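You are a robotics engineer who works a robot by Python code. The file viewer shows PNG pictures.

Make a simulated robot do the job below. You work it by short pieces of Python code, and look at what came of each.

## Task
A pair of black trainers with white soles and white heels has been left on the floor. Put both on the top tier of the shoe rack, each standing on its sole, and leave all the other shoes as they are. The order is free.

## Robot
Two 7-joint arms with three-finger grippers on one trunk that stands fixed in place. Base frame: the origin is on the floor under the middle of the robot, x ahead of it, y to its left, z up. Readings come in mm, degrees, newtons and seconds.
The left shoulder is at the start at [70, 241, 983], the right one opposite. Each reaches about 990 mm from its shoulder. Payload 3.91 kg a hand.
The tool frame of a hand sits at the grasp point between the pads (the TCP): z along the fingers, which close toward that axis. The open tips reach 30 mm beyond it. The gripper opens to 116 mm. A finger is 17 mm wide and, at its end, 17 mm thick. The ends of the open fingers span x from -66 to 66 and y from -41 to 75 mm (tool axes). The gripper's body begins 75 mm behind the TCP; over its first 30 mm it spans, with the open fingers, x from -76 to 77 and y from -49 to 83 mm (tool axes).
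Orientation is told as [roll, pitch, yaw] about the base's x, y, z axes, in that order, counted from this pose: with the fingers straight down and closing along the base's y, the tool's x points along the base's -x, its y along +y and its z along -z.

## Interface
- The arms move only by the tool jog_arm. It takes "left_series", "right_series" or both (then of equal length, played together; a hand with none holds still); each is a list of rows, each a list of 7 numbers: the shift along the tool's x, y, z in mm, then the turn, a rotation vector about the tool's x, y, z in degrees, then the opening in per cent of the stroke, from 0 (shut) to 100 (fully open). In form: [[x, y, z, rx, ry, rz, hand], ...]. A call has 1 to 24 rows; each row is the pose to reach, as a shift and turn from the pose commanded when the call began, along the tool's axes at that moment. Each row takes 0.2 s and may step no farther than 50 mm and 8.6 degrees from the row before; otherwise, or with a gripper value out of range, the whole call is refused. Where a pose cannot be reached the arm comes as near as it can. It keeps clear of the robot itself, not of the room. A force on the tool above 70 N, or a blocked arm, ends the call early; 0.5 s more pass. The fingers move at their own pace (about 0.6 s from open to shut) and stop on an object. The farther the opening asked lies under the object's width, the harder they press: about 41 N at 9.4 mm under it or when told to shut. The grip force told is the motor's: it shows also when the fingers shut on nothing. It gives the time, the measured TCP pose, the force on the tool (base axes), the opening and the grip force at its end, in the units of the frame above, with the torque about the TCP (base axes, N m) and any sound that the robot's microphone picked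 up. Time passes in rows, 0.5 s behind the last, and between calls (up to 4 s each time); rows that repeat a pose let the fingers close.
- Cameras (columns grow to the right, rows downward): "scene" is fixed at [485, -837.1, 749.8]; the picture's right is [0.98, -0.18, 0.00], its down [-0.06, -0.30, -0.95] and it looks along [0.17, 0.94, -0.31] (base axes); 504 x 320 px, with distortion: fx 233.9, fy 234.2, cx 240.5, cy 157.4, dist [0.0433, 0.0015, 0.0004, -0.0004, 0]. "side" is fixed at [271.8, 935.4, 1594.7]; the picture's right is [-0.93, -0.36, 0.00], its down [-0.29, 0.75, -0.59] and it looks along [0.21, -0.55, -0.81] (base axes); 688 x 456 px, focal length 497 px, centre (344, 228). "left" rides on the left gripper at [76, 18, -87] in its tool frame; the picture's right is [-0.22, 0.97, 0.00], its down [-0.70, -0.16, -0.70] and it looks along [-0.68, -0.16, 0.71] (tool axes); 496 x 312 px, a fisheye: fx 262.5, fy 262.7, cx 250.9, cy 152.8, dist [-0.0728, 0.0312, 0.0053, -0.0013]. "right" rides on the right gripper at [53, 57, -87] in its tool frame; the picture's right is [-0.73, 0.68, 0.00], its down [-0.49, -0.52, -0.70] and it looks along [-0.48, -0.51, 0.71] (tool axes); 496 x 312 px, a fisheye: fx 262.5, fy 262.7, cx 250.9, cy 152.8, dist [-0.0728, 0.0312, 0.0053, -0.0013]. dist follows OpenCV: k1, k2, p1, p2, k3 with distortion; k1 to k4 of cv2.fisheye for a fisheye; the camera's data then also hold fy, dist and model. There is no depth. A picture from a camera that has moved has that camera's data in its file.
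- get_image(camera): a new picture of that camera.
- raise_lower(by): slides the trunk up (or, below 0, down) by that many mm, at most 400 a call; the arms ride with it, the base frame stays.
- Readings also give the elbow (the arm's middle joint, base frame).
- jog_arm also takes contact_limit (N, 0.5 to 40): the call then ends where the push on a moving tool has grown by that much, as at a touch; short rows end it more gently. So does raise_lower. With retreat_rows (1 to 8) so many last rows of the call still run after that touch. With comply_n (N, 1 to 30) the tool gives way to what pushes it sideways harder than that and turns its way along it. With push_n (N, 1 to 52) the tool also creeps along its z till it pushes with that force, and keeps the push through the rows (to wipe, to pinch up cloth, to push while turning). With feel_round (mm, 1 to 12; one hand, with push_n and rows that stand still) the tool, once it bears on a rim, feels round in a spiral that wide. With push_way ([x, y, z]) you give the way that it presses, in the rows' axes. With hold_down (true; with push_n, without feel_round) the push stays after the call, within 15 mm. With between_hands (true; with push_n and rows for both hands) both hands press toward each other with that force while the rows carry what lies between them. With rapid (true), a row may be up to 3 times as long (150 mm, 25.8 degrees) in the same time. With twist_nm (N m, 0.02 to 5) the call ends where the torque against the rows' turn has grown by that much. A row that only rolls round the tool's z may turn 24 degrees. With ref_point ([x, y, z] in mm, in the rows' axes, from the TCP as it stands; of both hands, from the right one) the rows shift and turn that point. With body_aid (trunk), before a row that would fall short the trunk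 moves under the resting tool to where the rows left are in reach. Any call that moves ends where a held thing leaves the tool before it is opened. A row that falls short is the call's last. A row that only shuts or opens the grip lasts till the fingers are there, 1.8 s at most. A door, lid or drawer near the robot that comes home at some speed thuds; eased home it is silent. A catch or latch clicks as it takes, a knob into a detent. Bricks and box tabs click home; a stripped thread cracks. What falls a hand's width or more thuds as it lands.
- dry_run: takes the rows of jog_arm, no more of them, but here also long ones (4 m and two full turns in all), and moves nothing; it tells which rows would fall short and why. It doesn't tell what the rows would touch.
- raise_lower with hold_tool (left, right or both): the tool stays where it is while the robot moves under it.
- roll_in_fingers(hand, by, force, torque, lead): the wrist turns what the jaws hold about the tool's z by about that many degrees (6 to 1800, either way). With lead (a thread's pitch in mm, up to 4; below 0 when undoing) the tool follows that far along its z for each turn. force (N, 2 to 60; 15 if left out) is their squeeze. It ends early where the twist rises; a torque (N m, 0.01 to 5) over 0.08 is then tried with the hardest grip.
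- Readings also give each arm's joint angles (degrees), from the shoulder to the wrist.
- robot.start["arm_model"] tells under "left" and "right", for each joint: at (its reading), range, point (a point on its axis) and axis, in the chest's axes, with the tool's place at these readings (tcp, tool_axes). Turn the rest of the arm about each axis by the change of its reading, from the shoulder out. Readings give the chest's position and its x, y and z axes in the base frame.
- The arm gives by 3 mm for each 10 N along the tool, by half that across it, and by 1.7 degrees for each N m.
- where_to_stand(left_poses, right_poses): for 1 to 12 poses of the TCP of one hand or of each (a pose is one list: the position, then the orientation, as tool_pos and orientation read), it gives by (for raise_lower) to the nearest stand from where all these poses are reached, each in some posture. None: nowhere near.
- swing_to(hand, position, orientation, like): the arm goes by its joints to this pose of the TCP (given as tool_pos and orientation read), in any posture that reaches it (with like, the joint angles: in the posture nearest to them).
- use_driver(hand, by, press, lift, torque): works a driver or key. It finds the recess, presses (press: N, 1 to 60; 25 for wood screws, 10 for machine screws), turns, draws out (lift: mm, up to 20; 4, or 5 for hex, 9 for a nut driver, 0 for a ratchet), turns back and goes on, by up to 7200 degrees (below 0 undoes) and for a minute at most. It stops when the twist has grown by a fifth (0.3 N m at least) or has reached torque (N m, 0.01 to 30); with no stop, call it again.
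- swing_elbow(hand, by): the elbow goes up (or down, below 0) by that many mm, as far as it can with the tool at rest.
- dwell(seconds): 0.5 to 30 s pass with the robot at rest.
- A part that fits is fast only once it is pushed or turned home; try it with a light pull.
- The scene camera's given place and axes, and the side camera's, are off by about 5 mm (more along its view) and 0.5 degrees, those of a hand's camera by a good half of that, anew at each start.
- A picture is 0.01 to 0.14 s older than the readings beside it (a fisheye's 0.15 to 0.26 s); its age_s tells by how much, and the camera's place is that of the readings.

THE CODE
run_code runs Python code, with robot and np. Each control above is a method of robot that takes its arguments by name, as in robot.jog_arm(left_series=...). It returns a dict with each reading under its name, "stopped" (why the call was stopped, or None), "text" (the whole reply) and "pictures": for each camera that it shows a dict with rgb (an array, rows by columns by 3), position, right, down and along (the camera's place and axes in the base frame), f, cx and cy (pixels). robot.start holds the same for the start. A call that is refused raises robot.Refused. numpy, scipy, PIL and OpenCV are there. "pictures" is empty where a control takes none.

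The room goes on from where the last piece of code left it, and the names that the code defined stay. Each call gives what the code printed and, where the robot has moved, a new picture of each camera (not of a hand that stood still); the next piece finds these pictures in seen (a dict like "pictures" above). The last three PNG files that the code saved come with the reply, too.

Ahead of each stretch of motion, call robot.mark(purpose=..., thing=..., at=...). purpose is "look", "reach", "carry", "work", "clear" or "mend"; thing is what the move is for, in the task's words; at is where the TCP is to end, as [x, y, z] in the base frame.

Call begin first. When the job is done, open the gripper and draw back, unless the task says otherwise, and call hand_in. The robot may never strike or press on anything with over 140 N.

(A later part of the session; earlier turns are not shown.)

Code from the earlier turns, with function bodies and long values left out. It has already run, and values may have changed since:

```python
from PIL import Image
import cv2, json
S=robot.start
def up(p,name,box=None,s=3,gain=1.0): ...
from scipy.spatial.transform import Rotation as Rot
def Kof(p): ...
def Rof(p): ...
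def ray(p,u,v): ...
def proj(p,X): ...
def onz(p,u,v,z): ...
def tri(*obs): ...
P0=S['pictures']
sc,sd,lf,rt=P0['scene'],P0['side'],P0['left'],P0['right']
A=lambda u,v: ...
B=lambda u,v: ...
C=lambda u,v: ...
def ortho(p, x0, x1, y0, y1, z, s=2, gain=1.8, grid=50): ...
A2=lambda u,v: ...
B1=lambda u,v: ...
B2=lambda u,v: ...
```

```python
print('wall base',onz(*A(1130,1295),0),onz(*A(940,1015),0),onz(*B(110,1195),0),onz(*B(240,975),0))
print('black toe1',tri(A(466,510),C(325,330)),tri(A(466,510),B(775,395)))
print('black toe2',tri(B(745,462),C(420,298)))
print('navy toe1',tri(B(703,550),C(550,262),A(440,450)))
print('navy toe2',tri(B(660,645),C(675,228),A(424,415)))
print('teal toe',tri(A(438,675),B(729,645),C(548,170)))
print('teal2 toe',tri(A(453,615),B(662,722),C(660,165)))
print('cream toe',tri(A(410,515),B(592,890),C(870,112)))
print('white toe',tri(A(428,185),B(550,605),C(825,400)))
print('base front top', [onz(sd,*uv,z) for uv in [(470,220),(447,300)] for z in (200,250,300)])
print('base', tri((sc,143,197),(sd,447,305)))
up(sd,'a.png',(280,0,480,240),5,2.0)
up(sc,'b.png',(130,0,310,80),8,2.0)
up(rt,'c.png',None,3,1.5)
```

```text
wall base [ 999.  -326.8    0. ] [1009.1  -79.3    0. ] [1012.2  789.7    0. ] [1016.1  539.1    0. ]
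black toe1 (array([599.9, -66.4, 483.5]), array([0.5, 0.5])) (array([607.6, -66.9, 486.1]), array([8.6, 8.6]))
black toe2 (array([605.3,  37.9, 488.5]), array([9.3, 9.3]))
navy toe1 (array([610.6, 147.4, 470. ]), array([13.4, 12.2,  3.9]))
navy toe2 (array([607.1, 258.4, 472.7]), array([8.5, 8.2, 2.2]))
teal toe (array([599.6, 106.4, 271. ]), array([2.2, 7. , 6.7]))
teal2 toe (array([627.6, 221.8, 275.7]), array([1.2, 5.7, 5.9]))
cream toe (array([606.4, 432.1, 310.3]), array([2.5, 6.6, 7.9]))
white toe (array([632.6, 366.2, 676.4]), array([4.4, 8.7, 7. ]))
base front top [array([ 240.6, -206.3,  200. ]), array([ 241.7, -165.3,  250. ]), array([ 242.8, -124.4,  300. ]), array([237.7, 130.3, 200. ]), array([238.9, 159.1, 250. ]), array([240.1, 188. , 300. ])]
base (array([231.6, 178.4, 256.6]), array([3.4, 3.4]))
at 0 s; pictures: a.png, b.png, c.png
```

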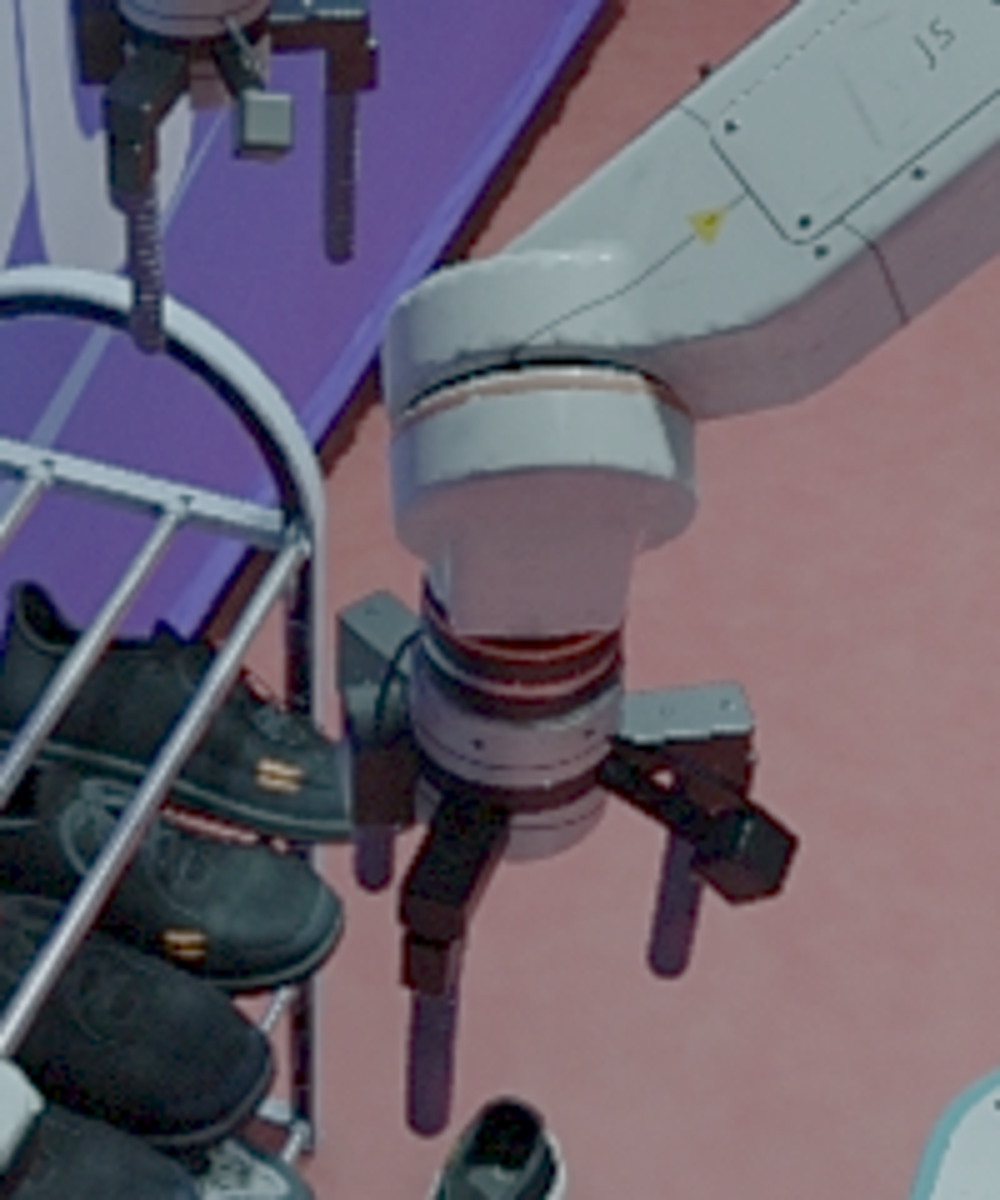

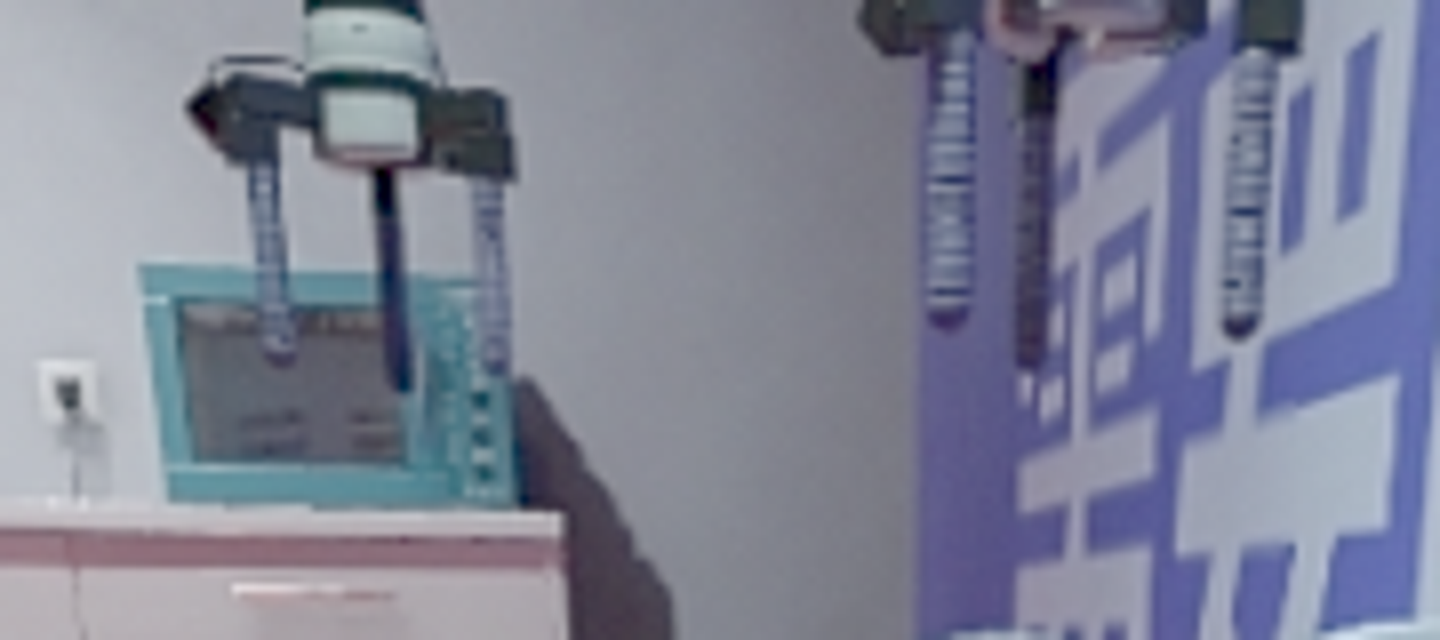

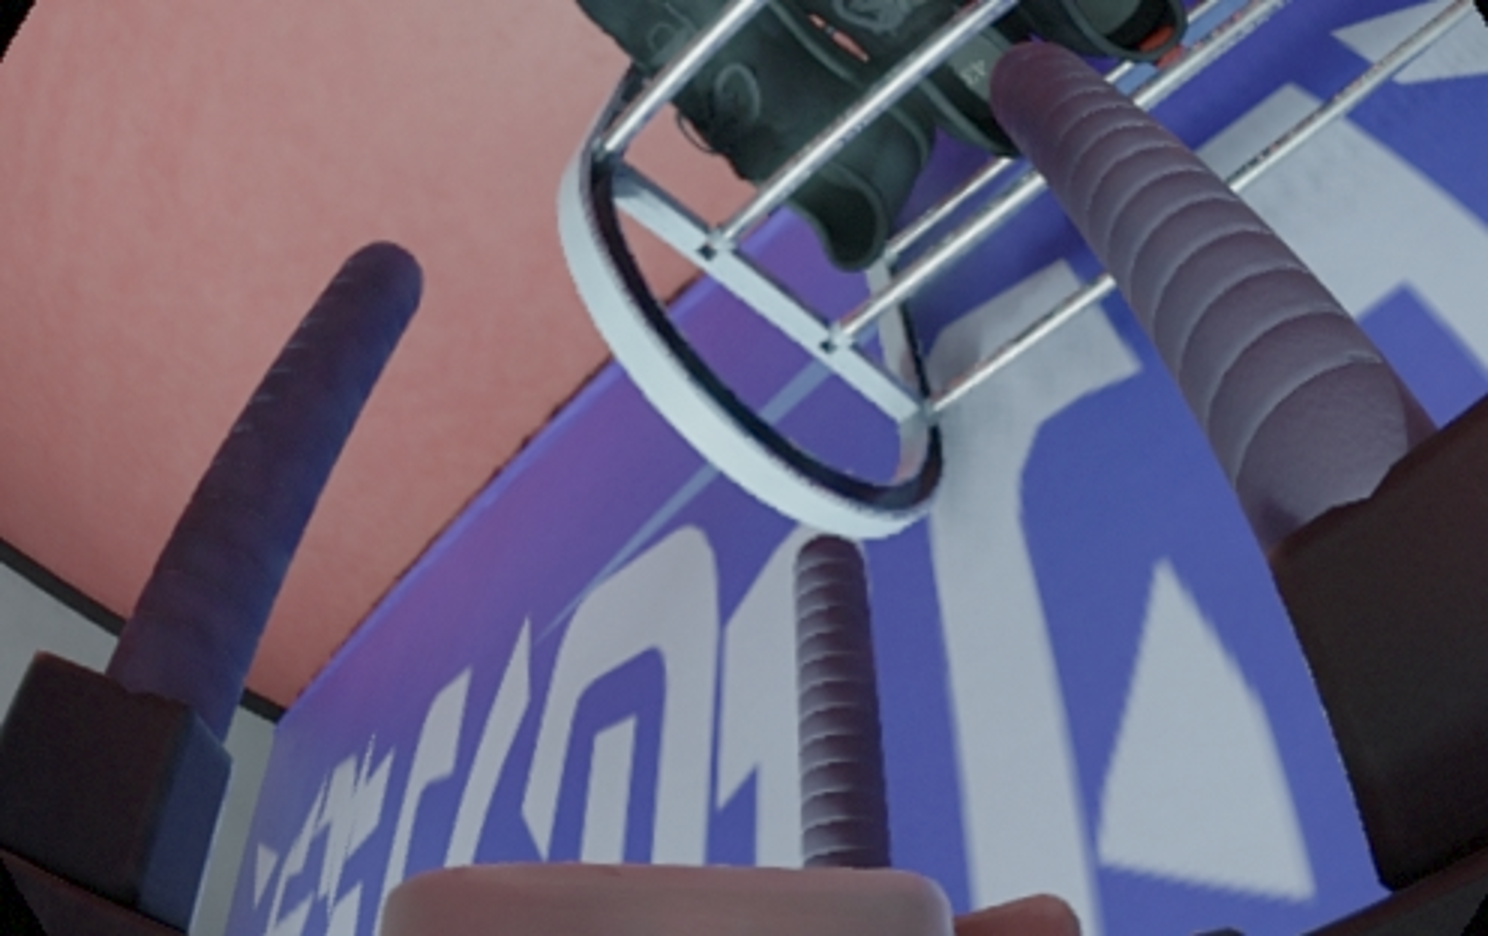

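```python
R0=np.diag([-1.,1,-1])
def Rtool(o): return Rot.from_euler('xyz',o,degrees=True).as_matrix()@R0
def ori(R): return Rot.from_matrix(R@R0.T).as_euler('xyz',degrees=True)
def T(f,**k):
    try:
        r=f(**k); print(r['text'] if isinstance(r,dict) else r); return r
    except robot.Refused as e: print('refused',e)
T(robot.where_to_stand,right_poses=[[560,-95,80,0,0,85]])
T(robot.where_to_stand,right_poses=[[526,-95,80,0,0,-95]])
T(robot.where_to_stand,left_poses=[[490,320,80,0,0,137]])
T(robot.where_to_stand,right_poses=[[775,-10,700,0,0,0]])
T(robot.where_to_stand,left_poses=[[775,160,700,0,0,0]])
T(robot.where_to_stand,right_poses=[[560,-95,80,0,0,85],[775,-10,700,0,0,0],[775,-10,740,0,0,0]],left_poses=[[490,320,80,0,0,137],[775,160,700,0,0,0],[775,160,740,0,0,0]])
T(robot.where_to_stand,right_poses=[[850,-10,700,0,0,0]])
T(robot.where_to_stand,left_poses=[[820,180,700,0,0,0]])
r=T(robot.dry_run,right_series=[[250,-100,500,0,0,-85,100]])
print(r.keys())
```

```text
by: -400.0
by: -300.0
by: -300.0
by: None
by: 0.0
by: None
by: None
by: None
every row is in reach
dict_keys(['stopped', 'text', 'every row is in reach', 'pictures'])
at 0 s; pictures: scene, side
```

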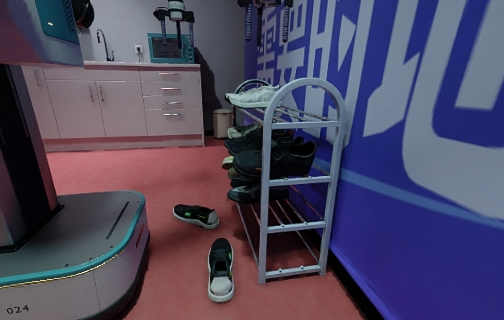

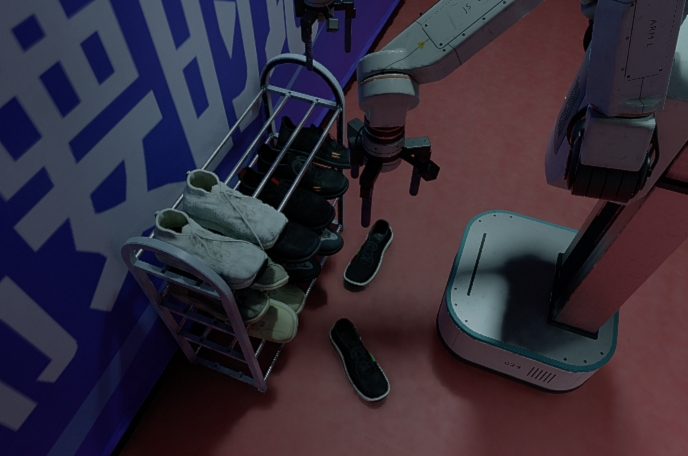

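```python
AM=S['arm_model']
def fk(h,q,chest=None,axes=None):
    m=AM[h]; R=np.eye(3); t=np.zeros(3); pts=[];ax=[]
    for i in range(7):
        p=np.array(m['point'][i]);a=np.array(m['axis'][i]);a=a/np.linalg.norm(a)
        pts.append(R@p+t);ax.append(R@a)
        Ri=Rot.from_rotvec(a*np.radians(q[i]-m['at'][i])).as_matrix()
        t=R@(p-Ri@p)+t; R=R@Ri
    pts.append(R@np.array(m['tcp'])+t)
    Rt=R@np.array(m['tool_axes']).T
    c=np.array(S['chest position'] if chest is None else chest); Ax=np.array(S['chest axes'] if axes is None else axes).T
    return np.array(pts)@Ax.T+c,np.array(ax)@Ax.T,Ax@Rt
for h in('left','right'):
    p,a,R=fk(h,S[h+'_joint angles']);print(p,ori(R))
    q=list(S[h+'_joint angles'])
    for e in (2,10,20,30,40):
        q[3]=e;p,a,R=fk(h,q);print(e,np.linalg.norm(p[5]-p[1]))
cmd={h:(np.array(S[h+'_tool_pos'],float),Rtool(S[h+'_orientation'])) for h in('left','right')}
def row(h,p,R,g):
    p0,Rr=cmd[h]
    return [*map(float,Rr.T@(np.array(p)-p0)),*map(float,Rot.from_matrix(Rr.T@R).as_rotvec(degrees=True)),float(g)]
for h,p,o in [('right',[775,-10,700],[0,0,0]),('right',[790,-10,700],[0,0,0]),('right',[780,20,700],[0,0,0]),('right',[810,-30,700],[0,0,0]),('left',[790,160,700],[0,0,0]),('left',[820,180,700],[0,0,0])]:
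    print(h,p,o);T(robot.dry_run,**{h+'_series':[row(h,p,Rtool(o),100)]})
```

```text
[[  69.   164.8  983.7]
 [  69.1  240.7  983.8]
 [  87.3  207.6 1088.3]
 [ 158.2  146.3 1331.9]
 [ 256.2  218.1 1288.6]
 [ 419.8  368.1 1143.9]
 [ 420.2  368.2 1088.9]
 [ 421.   368.2  918.9]] [ 0.  -0.3  0.1]
2 760.9739943303161
10 762.729048179754
20 759.7015178480038
30 750.8960984911304
40 736.3799392233946
[[  69.  -165.4  983.8]
 [  69.  -241.3  983.7]
 [ 145.5 -217.2 1060.4]
 [ 345.6 -153.5 1215.7]
 [ 467.7 -113.5 1204.3]
 [ 704.7  -35.1 1115.1]
 [ 705.   -35.1 1060.1]
 [ 705.6  -34.8  890.2]] [ 0.1 -0.2 -0. ]
2 761.1087053568634
10 762.8581060288617
20 759.82264234622
30 751.0083890317928
40 736.4825687632743
right [775, -10, 700] [0, 0, 0]
every row is in reach
right [790, -10, 700] [0, 0, 0]
every row is in reach
right [780, 20, 700] [0, 0, 0]
every row is in reach
right [810, -30, 700] [0, 0, 0]
right hand would fall short: row 1 (row 1: the arm is stretched; short by 14.0 mm and 0.0 degrees; no clear posture reaches the last pose from here; it does with the tool turned by [21.0, -21.0, 0.0] degrees about the base axes; with body_aid the robot looks for a place from which the rows are in reach)
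left [790, 160, 700] [0, 0, 0]
every row is in reach
left [820, 180, 700] [0, 0, 0]
every row is in reach
at 0 s; pictures: scene, side
```

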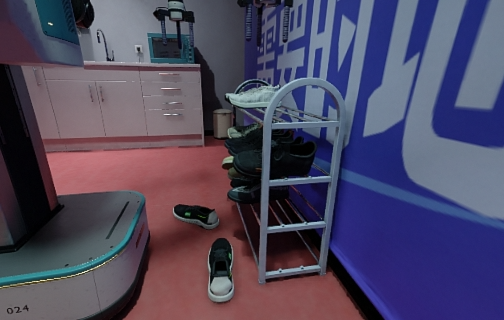

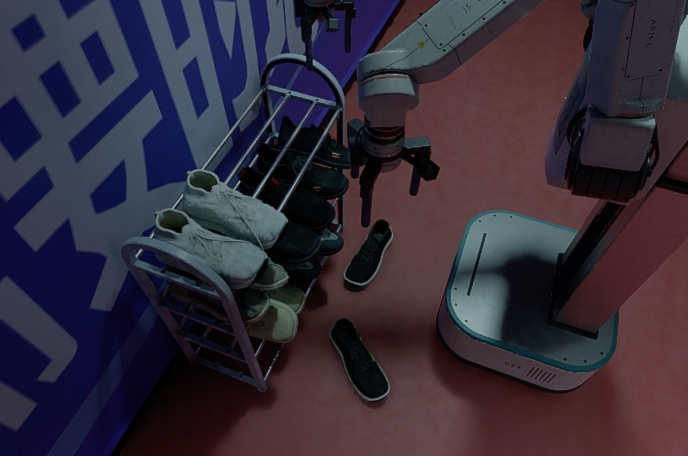

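```python
p,a,R=fk('left',S['left_joint angles'])
z=lambda X:(proj(sd,X)-[280,0]+.5)*5
print('wrist',z(p[5]),[ (d,z(p[5]+d*a[5])) for d in (-25,25,50,75,100)],'depth',(p[5]-sd['position'])@sd['along'])
FING=np.array([[0,66.5],[57.6,-33.25],[-57.6,-33.25]])
def tips(pos,R,gap=116,zz=21.5): 
    k=(gap/2+8.5)/66.5
    return np.array([np.array(pos)+R@np.array([f[0]*k,f[1]*k,zz]) for f in FING])
for h in ('left','right'):
    t=tips(*cmd[h]); print(h,z(t),(proj(sc,t)-[130,0]+.5)*8)
T(robot.dry_run,right_series=[row('right',[520,-130,850],Rtool([0,0,30]),100),row('right',[470,-140,750],Rtool([0,0,55]),100),row('right',[470,-130,540],Rtool([0,0,85]),100)],
  left_series=[row('left',[440,360,800],Rtool([0,0,45]),100),row('left',[450,350,680],Rtool([0,0,90]),100),row('left',[460,340,540],Rtool([0,0,137]),100)])
```

```text
wrist [[559.8 423.6]] [(-25, array([[564.8, 508.5]])), (25, array([[554.9, 339.2]])), (50, array([[550. , 255.5]])), (75, array([[545.1, 172.4]])), (100, array([[540.3,  89.8]]))] depth 707.4825172457666
left [[ 431.3 1120. ]
 [ 670.6  963. ]
 [ 377.6  878.5]] [[405.4 399. ]
 [284.8 371.6]
 [501.4 379.7]]
right [[151.5 345.8]
 [340.2 255.1]
 [125.8 205.4]] [[1035.7  374.5]
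 [ 955.   333.5]
 [1245.6  341. ]]
every row is in reach
at 0 s; pictures: scene, side
```

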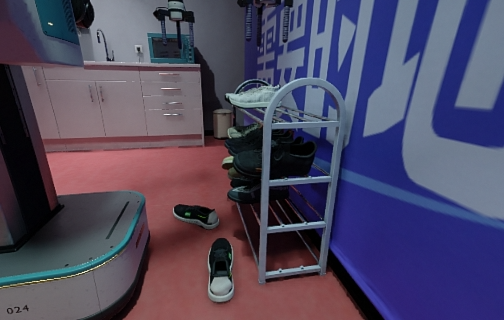

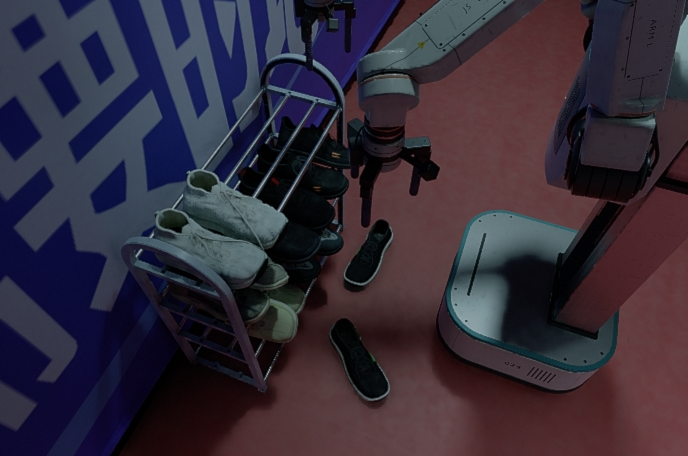

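```python
from math import comb
last=S
def pose(h): return np.array(last[h+'_tool_pos'],float),Rtool(last[h+'_orientation'])
def upd(r):
    global last
    last=r
    for h in('left','right'): cmd[h]=pose(h)
    print(r['text'])
def prof(n,ra=3,rd=3):
    v=np.array([min(1,(i+1)/(ra+1),(n-i)/(rd+1)) for i in range(n)]);return np.cumsum(v)/v.sum()
def bez(P,s):
    P=np.array(P,float);n=len(P)-1
    t=np.linspace(0,1,400)[:,None];c=sum(comb(n,i)*t**i*(1-t)**(n-i)*P[i] for i in range(n+1))
    L=np.r_[0,np.cumsum(np.linalg.norm(np.diff(c,axis=0),axis=1))]
    if L[-1]<1e-6: return np.tile(P[0],(len(s),1))
    return np.array([np.interp(s,L/L[-1],c[:,k]) for k in range(3)]).T
def path(h,ctrl,o1,n,g=100,ra=3,rd=3,rot=(0,1)):
    p0,Rr=cmd[h];s=prof(n,ra,rd);P=bez([p0]+list(ctrl),s);o0=ori(Rr)
    u=np.clip((s-rot[0])/(rot[1]-rot[0]),0,1)
    O=[o0+(np.array(o1)-o0)*x for x in u]
    G=np.broadcast_to(g,(n,))
    return [row(h,p,Rtool(o),gg) for p,o,gg in zip(P,O,G)],P,np.array(O)
def steps(rows):
    a=np.vstack([np.zeros(7),rows]);return np.linalg.norm(np.diff(a[:,:3],axis=0),axis=1).max(),np.linalg.norm(np.diff(a[:,3:6],axis=0),axis=1).max()
rr,Pr,_=path('right',[[500,-110,880],[480,-120,750],[480,-120,510]],[0,0,85],21)
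lr,Pl,_=path('left',[[470,325,510]],[0,0,137],21)
print(Pr,steps(rr),steps(lr))
d=T(robot.dry_run,right_series=rr,left_series=lr)
if 'every row is in reach' in d['text']:
    robot.mark(purpose='reach',thing='pair of black trainers',at=[480,-120,190])
    upd(robot.jog_arm(right_series=rr,left_series=lr))
    if not last['stopped'] and np.linalg.norm(cmd['right'][0]-Pr[-1])<10 and np.linalg.norm(cmd['left'][0]-Pl[-1])<10:
        upd(robot.raise_lower(by=-320))
```

```text
[[ 703.3  -37.2  885.8]
 [ 689.6  -42.1  885. ]
 [ 669.2  -49.5  883. ]
 [ 642.2  -59.2  878.5]
 [ 615.8  -68.8  871.3]
 [ 590.3  -78.1  860.9]
 [ 566.6  -86.8  846.7]
 [ 545.6  -94.6  828.3]
 [ 528.  -101.2  806.2]
 [ 514.1 -106.4  781.2]
 [ 503.6 -110.5  754.5]
 [ 495.9 -113.5  726.6]
 [ 490.4 -115.7  698.2]
 [ 486.4 -117.2  669.5]
 [ 483.8 -118.4  640.6]
 [ 482.  -119.1  611.6]
 [ 480.9 -119.6  582.6]
 [ 480.3 -119.9  553.6]
 [ 480.1 -120.   531.8]
 [ 480.  -120.   517.3]
 [ 480.  -120.   510. ]] (np.float64(29.04436656636231), np.float64(4.722222222222236)) (np.float64(22.81697237573531), np.float64(7.616669951716195))
every row is in reach
t: 5.3
left_tool_pos: [471.0, 323.7, 511.7]
left_orientation: [0.0, 0.1, 136.9]
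left_contact_force: [-0.3, -0.3, -0.2]
left_torque: [0.02, 0.0, -0.02]
left_finger_gap: 116.0
left_finger_force: 0.1
left_joint angles: [115.1, -4.8, -15.0, 112.8, 84.2, -18.5, 60.3]
left_elbow: [417.1, 220.0, 1113.7]
right_tool_pos: [479.0, -118.8, 511.9]
right_orientation: [-0.1, 0.2, 85.1]
right_contact_force: [0.2, -0.2, 0.1]
right_torque: [0.0, 0.0, -0.01]
right_finger_gap: 115.9
right_finger_force: 0.0
right_joint angles: [117.3, -10.3, 10.6, 110.2, -36.0, -9.4, -30.7]
right_elbow: [408.0, -169.6, 1121.4]
left joints allow a turn about the tool's z of: [360.0, -110.0]
right joints allow a turn about the tool's z of: [170.0, -180.0]
trunk travel left (down, up): [-520.0, 320.0]
chest position: [3.1, 0.3, 983.7]
chest axes: [[1.0, 0.0, -0.0042], [0.0, 1.0, -0.0006], [0.0042, 0.0006, 1.0]]
t: 9.7
left_tool_pos: [469.3, 324.5, 192.6]
left_orientation: [0.0, 0.1, 136.9]
left_contact_force: [0.8, 0.4, -0.2]
left_torque: [0.02, 0.01, 0.0]
left_finger_gap: 116.0
left_finger_force: 0.1
left_joint angles: [115.4, -4.8, -15.1, 112.9, 83.8, -18.5, 60.7]
left_elbow: [416.8, 217.7, 792.1]
right_tool_pos: [478.6, -119.4, 193.5]
right_orientation: [-0.1, 0.2, 85.1]
right_contact_force: [-0.2, -1.1, -0.4]
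right_torque: [0.02, -0.02, -0.02]
right_finger_gap: 115.9
right_finger_force: 0.1
right_joint angles: [117.4, -9.6, 11.0, 110.2, -38.1, -10.1, -28.7]
right_elbow: [409.7, -175.3, 797.2]
trunk travel left (down, up): [-200.0, 640.0]
chest position: [2.2, 0.1, 662.9]
chest axes: [[1.0, 0.0, -0.0041], [0.0, 1.0, -0.0006], [0.0041, 0.0006, 1.0]]
at 10 s; pictures: scene, right, left, side
```

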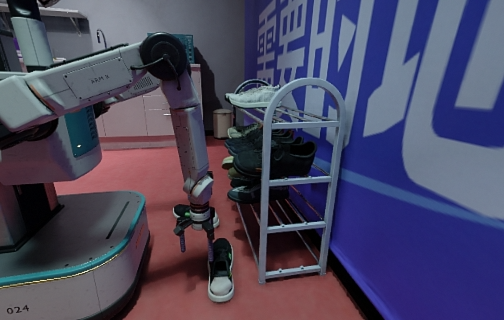

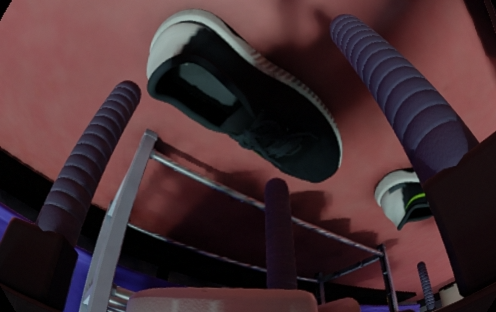

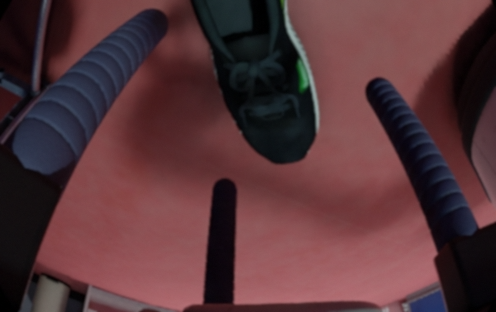

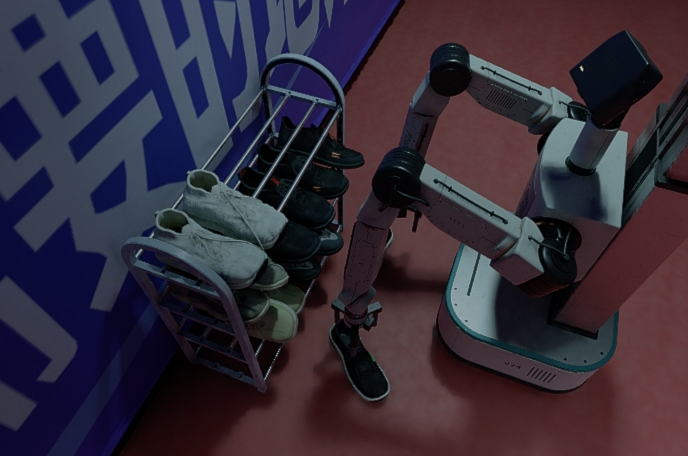

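```python
def avg(c,n=6):
    ps=[robot.get_image(camera=c)['pictures'][c] for _ in range(n)]
    p=dict(ps[-1]);p['rgb']=np.mean([q['rgb'] for q in ps],0).round().astype(np.uint8);return p
P1={c:avg(c) for c in('left','right','scene','side')}
up(P1['right'],'a.png',(110,0,440,240),4,2.0)
up(P1['left'],'b.png',(130,0,400,220),5,2.0)
up(P1['scene'],'c.png',(160,160,260,310),8,1.7)
print(P1['right']['position'],P1['left']['position'])
for h in('left','right'):
    print(h,proj(P1[h],tips(*cmd[h])), (proj(P1['scene'],tips(*cmd[h]))-[160,160]+.5)*8)
```

```text
[ 417.  -167.3  281.2] [513.4 260.2 279.1]
left [[376.1  94.7]
 [149.1  28.9]
 [222.9 190.8]] [[241.2 322.9]
 [410.5 284.4]
 [283.  244.1]]
right [[353.   27.5]
 [127.5  92.8]
 [279.7 188.5]] [[193.2 738.2]
 [416.2 815. ]
 [421.7 639.7]]
at 10 s; pictures: a.png, b.png, c.png
```

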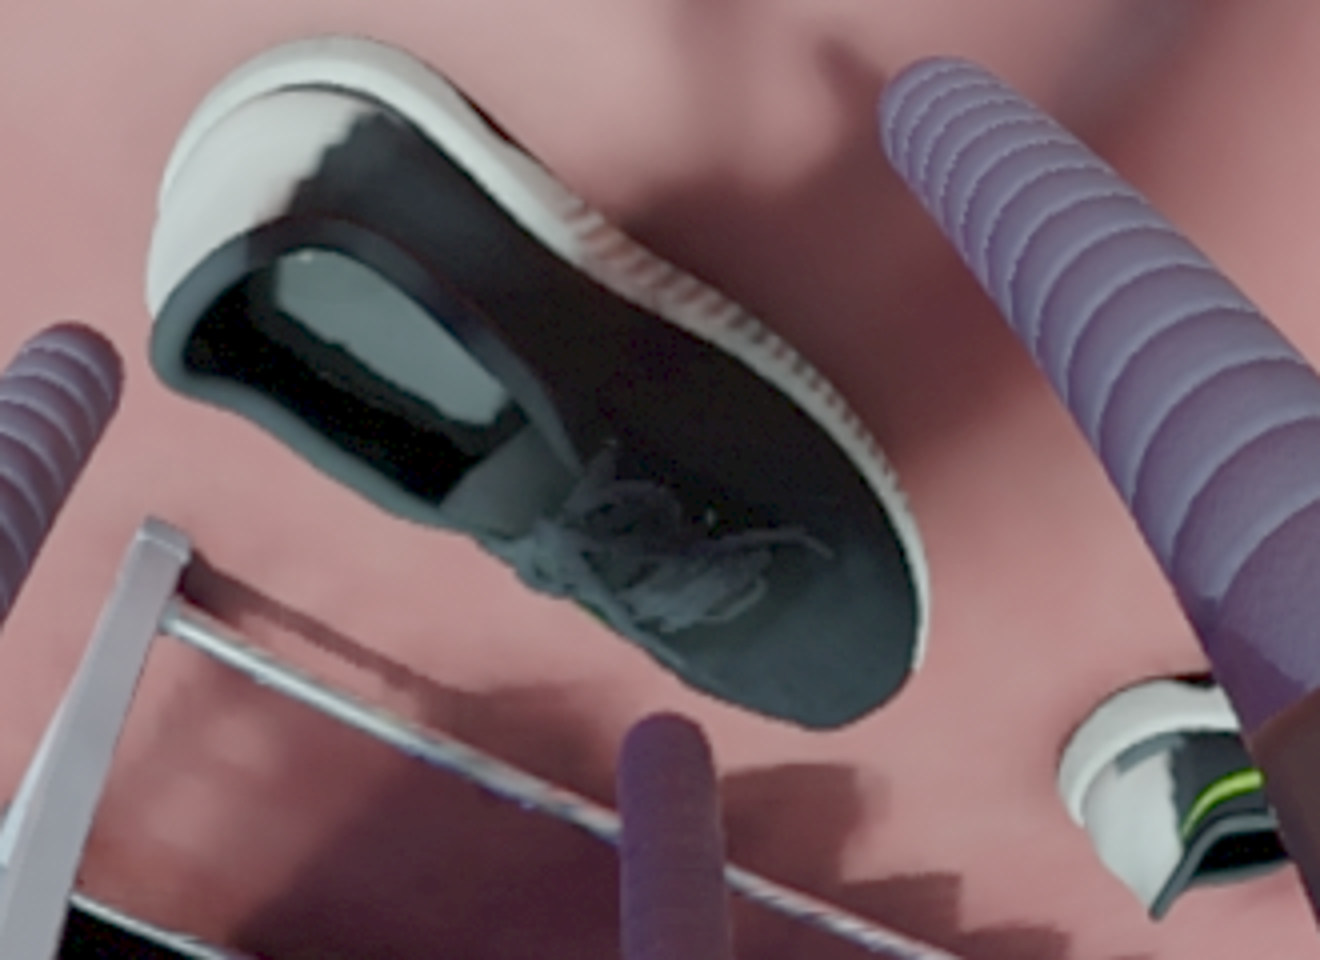

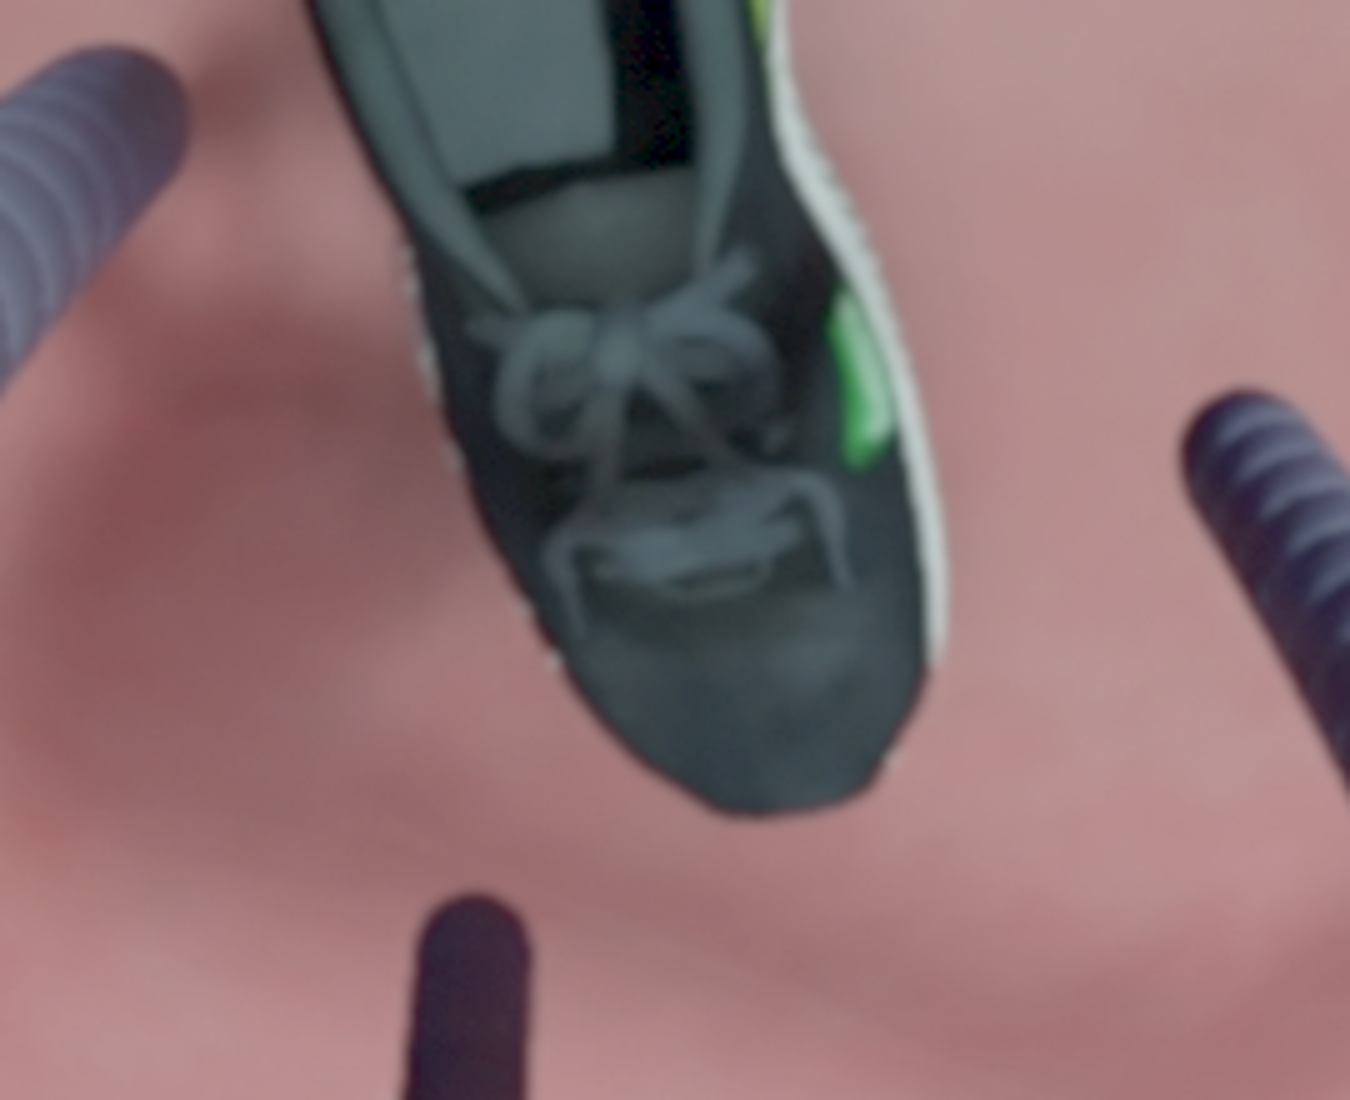

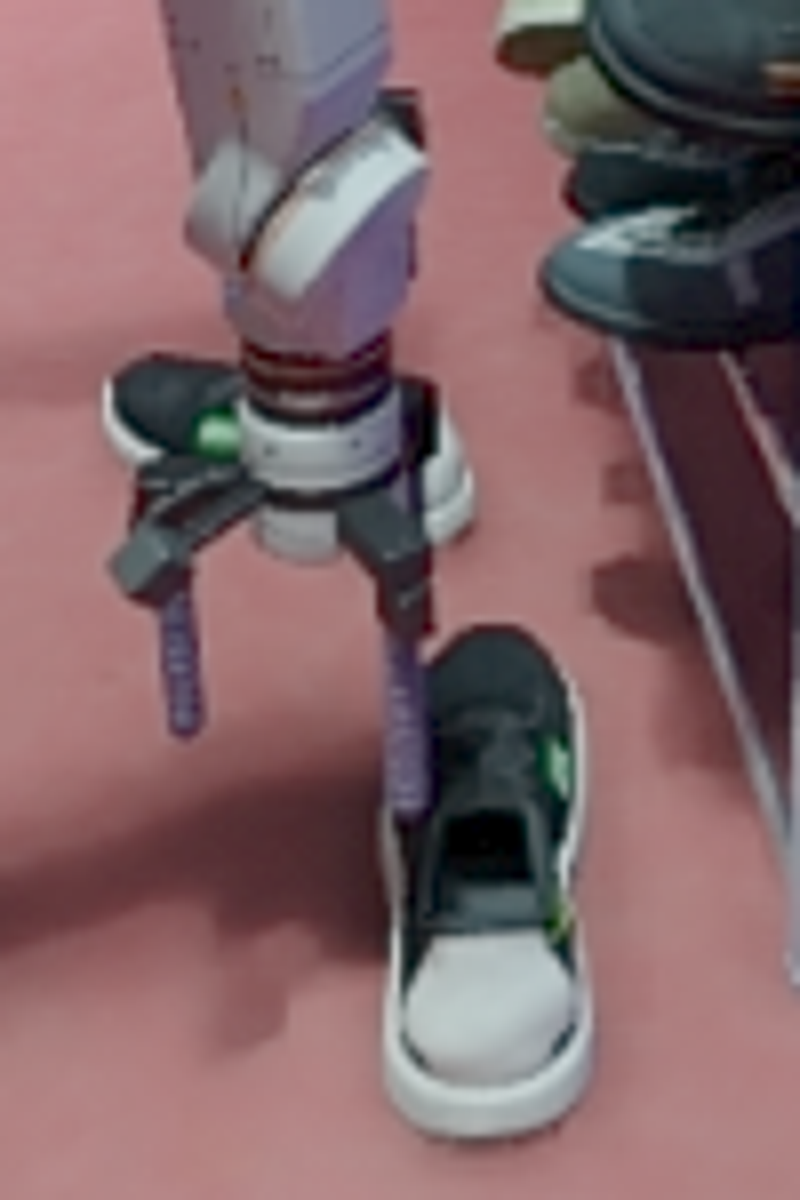

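```python
from scipy.optimize import least_squares
for k in P0: P0[k]['n']=k
for k in P1: P1[k]['n']=k
RA=lambda u,v:(P1['right'],110+(u+.5)/4-.5,(v+.5)/4-.5)
LA=lambda u,v:(P1['left'],130+(u+.5)/5-.5,(v+.5)/5-.5)
SA=lambda u,v:(sc,160+(u+.5)/8-.5,160+(v+.5)/8-.5)
SD5=lambda u,v:(sd,280+(u+.5)/5-.5,(v+.5)/5-.5)
SC8=lambda u,v:(sc,130+(u+.5)/8-.5,(v+.5)/8-.5)
RT3=lambda u,v:(rt,(u+.5)/3-.5,(v+.5)/3-.5)
t0={h:tips(S[h+'_tool_pos'],Rtool(S[h+'_orientation'])) for h in('left','right')}
t1={h:tips(*cmd[h]) for h in('left','right')}
known=[(t1['right'][0],RA(940,117),2),(t1['right'][1],RA(72,372),2),(t1['right'][2],RA(666,757),2),
(t1['left'][0],LA(1245,452),2),(t1['left'][1],LA(115,118),2),(t1['left'][2],LA(475,950),2),
(t0['left'][0],SD5(429,1115),.6),(t0['left'][1],SD5(668,958),.6),(t0['left'][2],SD5(374,872),.6),(t0['right'][0],SD5(149,338),.6),(t0['right'][1],SD5(340,250),.6),
(t0['right'][0],SC8(1030,357),.6),(t0['right'][1],SC8(947,312),.5),(t0['right'][2],SC8(1240,322),.5),(t0['left'][0],SC8(398,381),.5),(t0['left'][1],SC8(278,352),.5),(t0['left'][2],SC8(493,362),.5),
(t1['right'][0],SA(187,722),.5),(t1['right'][1],SA(409,797),.5)]
free={'foot':[A(610,1108),RA(162,540)],
'lowrail':[RA(165,618),B1(222,172)],
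'rail1':[B(716,238),C(272,522),RT3(605,152)],
'rail2':[B(645,218),C(326,575),RT3(722,240)],
'rail3':[B(567,196),C(380,628),RT3(840,338)],
'rail4':[B(490,178),C(415,668),RT3(930,410)],
'knot1':[B1(560,385),RA(555,535)],
'knot2':[B2(470,400),LA(622,345)],
'green2':[A2(278,242),B2(615,475),LA(862,385)],
'laceend1':[B1(555,625),RA(832,557)],
'laceend2a':[B2(497,690),LA(582,635)],
'laceend2b':[B2(658,612),LA(848,588)],
'logo1':[B1(655,265),RA(305,257)],
'green1':[A2(698,660),B1(435,455)],
}
cams=['scene','side','left','right']
def cor(p,x=None):
    x=CX if x is None else x
    i=cams.index(p['n']);d=x[6*i:6*i+6];q=dict(p);R=Rof(p)
    q['position']=p['position']+R@d[:3];R=R@Rot.from_rotvec(d[3:],degrees=True).as_matrix()
    q['right'],q['down'],q['along']=R.T;return q
names=list(free)
def res(x):
    r=[]
    for i,c in enumerate(cams):
        s=1 if i<2 else .55
        r+=list(x[6*i:6*i+3]/(np.array([4,4,7])*s))+list(x[6*i+3:6*i+6]/(.4*s))
    for X,(p,u,v),s in known: r+=list((proj(cor(p,x),X)[0]-[u,v])/s)
    for j,n in enumerate(names):
        X=x[24+3*j:27+3*j]
        for p,u,v in free[n]: r+=list((proj(cor(p,x),X)[0]-[u,v])/(.8 if p['n'] in cams[:2] else 1.2))
        if n=='foot': r.append((X[2]-3)/3)
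    return np.array(r)
x0=np.r_[np.zeros(24),np.concatenate([tri(*free[n])[0] for n in names])]
sol=least_squares(res,x0,loss='soft_l1');CX=sol.x[:24]
np.set_printoptions(precision=2);print(CX.reshape(4,6),sol.cost);np.set_printoptions(precision=1)
for j,n in enumerate(names): print(n,sol.x[24+3*j:27+3*j])
Image.fromarray(np.vstack([ortho(cor(P1['right']),460,640,-230,120,z,3,2.0,25) for z in (30,88)])).save('a.png')
Image.fromarray(np.hstack([ortho(cor(P1['left']),320,590,240,480,z,3,2.0,25) for z in (35,88)])).save('b.png')
Image.fromarray(ortho(cor(sd),300,640,-240,500,30,2,2.0,25)).save('c.png')
```

```text
[[ 1.39  2.12  0.52 -0.32  0.08  0.01]
 [-0.69  2.06  2.55  0.02  0.13 -0.24]
 [-1.46  1.85  1.4   0.04 -0.01  0.03]
 [ 2.19  0.58 -3.65 -0.03  0.01 -0.  ]] 10.455943957382235
foot [ 697.9 -139.1    2.1]
lowrail [ 698.  -127.7   35.7]
rail1 [ 699.9 -129.1  616.3]
rail2 [ 777.4 -129.2  615.8]
rail3 [ 866.6 -130.6  615.5]
rail4 [ 950.6 -131.1  612.3]
knot1 [552.7 -62.3  79. ]
knot2 [457.7 340.2  82.2]
green2 [405.5 332.6  50. ]
laceend1 [523.   16.6  58.7]
laceend2a [417.5 414.4  54.3]
laceend2b [377.7 371.4  54.3]
logo1 [ 546.4 -151.6   34.2]
green1 [586.5 -36.1  52.4]
at 10 s; pictures: a.png, b.png, c.png
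```

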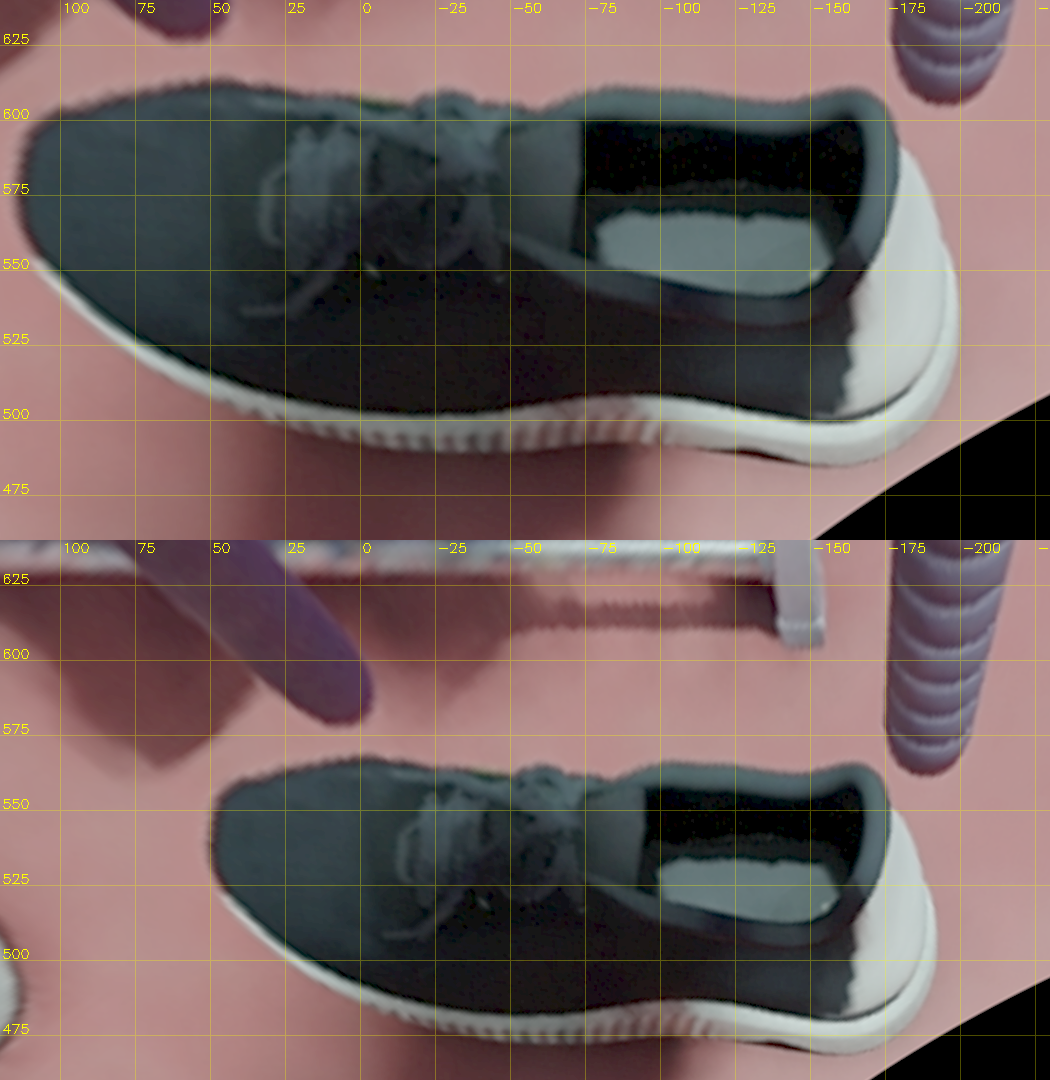

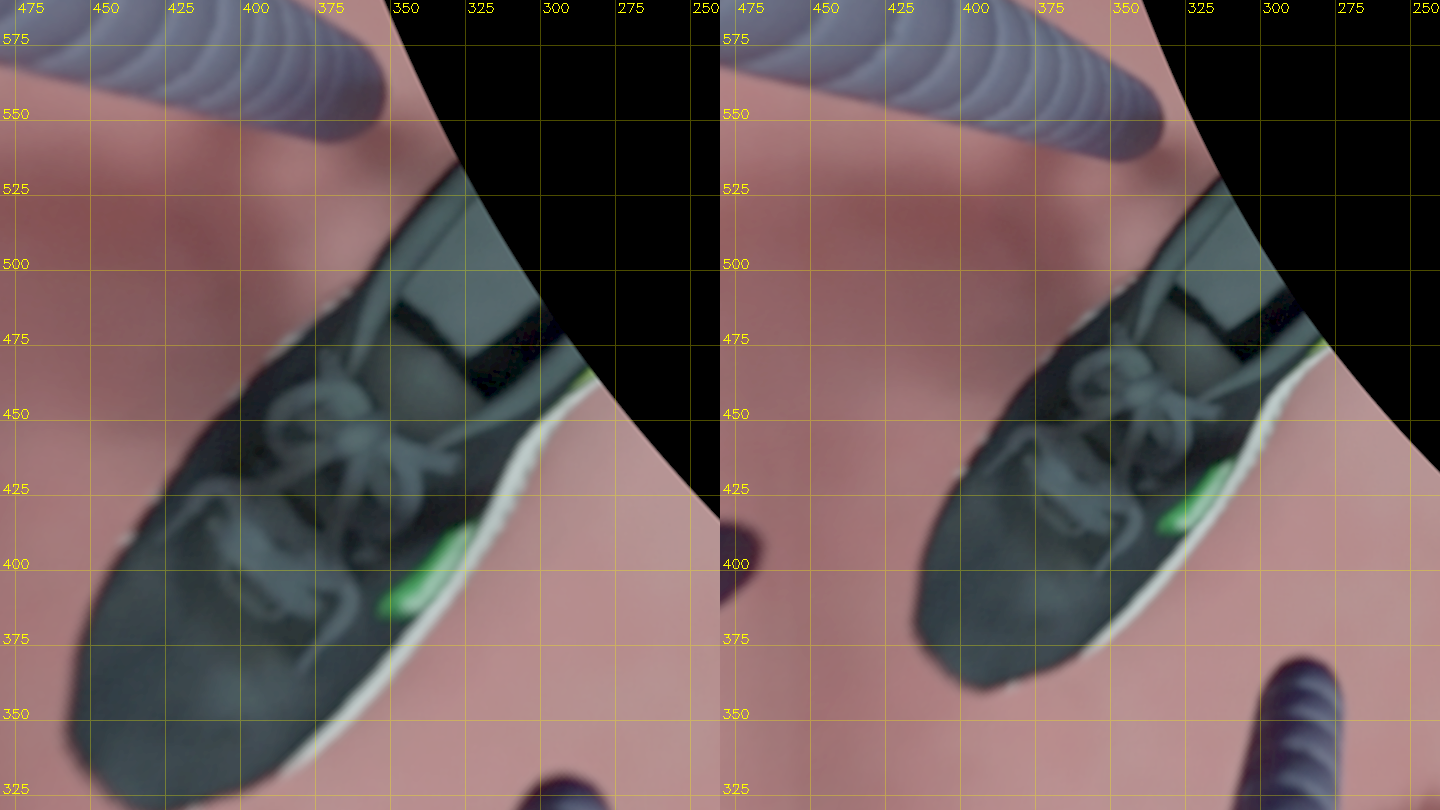

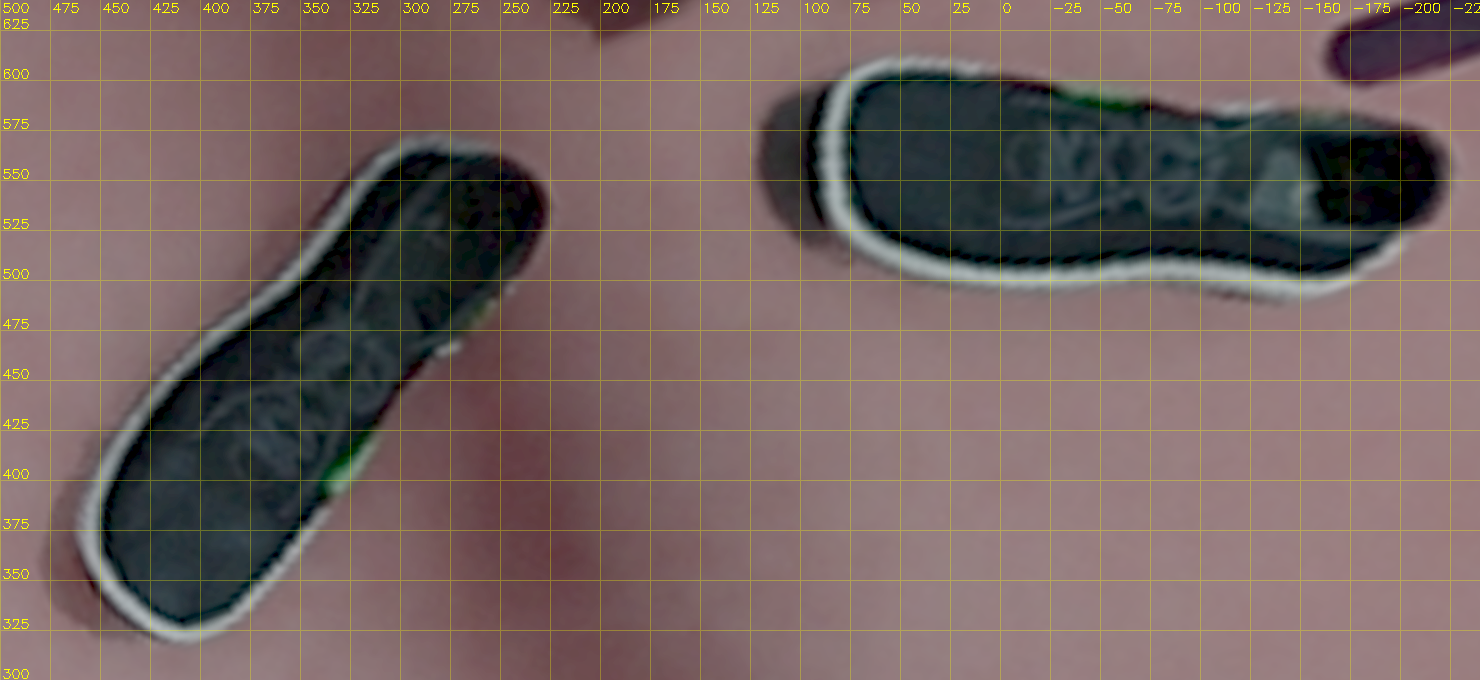

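```python
def local(p,c,hd,z,mir,s=3,gain=2.0,L=(-120,210),W=65):
    a=np.arange(L[0],L[1],1/s);b=np.arange(W,-W,-1/s);Aa,Bb=np.meshgrid(a,b)
    e=np.array([np.cos(np.radians(hd)),np.sin(np.radians(hd))]);n=np.array([-e[1],e[0]])*mir
    XY=np.array(c)+Aa.ravel()[:,None]*e+Bb.ravel()[:,None]*n
    uv=proj(cor(p),np.c_[XY,np.full(len(XY),z)]).astype(np.float32)
    im=cv2.remap(p['rgb'],uv[:,0].reshape(Aa.shape),uv[:,1].reshape(Aa.shape),cv2.INTER_CUBIC)
    im=np.ascontiguousarray((255*(im/255.)**(1/gain)).astype(np.uint8));ov=im.copy()
    for w in(-41.4,0,41.4): cv2.line(ov,(0,int((W-w)*s)),(im.shape[1],int((W-w)*s)),(255,255,0),1)
    for l in range(-100,201,50): cv2.line(ov,(int((l-L[0])*s),0),(int((l-L[0])*s),im.shape[0]),(255,255,0),1)
    for f in FING: cv2.circle(ov,(int((f[0]-L[0])*s),int((W-mir*(f[1]-16.6))*s)),int(8.5*s),(0,255,255),2)
    return cv2.addWeighted(im,.6,ov,.4,0)
c1,h1=(547,-95),85.5; c2,h2=(483,315),137.5
Image.fromarray(np.vstack([local(sd,c1,h1,30,1),local(sd,c2,h2,30,-1),local(sc,c1,h1,45,1)])).save('a.png')
Image.fromarray(np.vstack([local(P1['left'],c2,h2,35,-1),local(P1['left'],c2,h2,72,-1),local(P1['right'],c1,h1,72,1),local(P1['right'],c1,h1,32,1)])).save('b.png')
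```

```text
at 10 s; pictures: a.png, b.png
```

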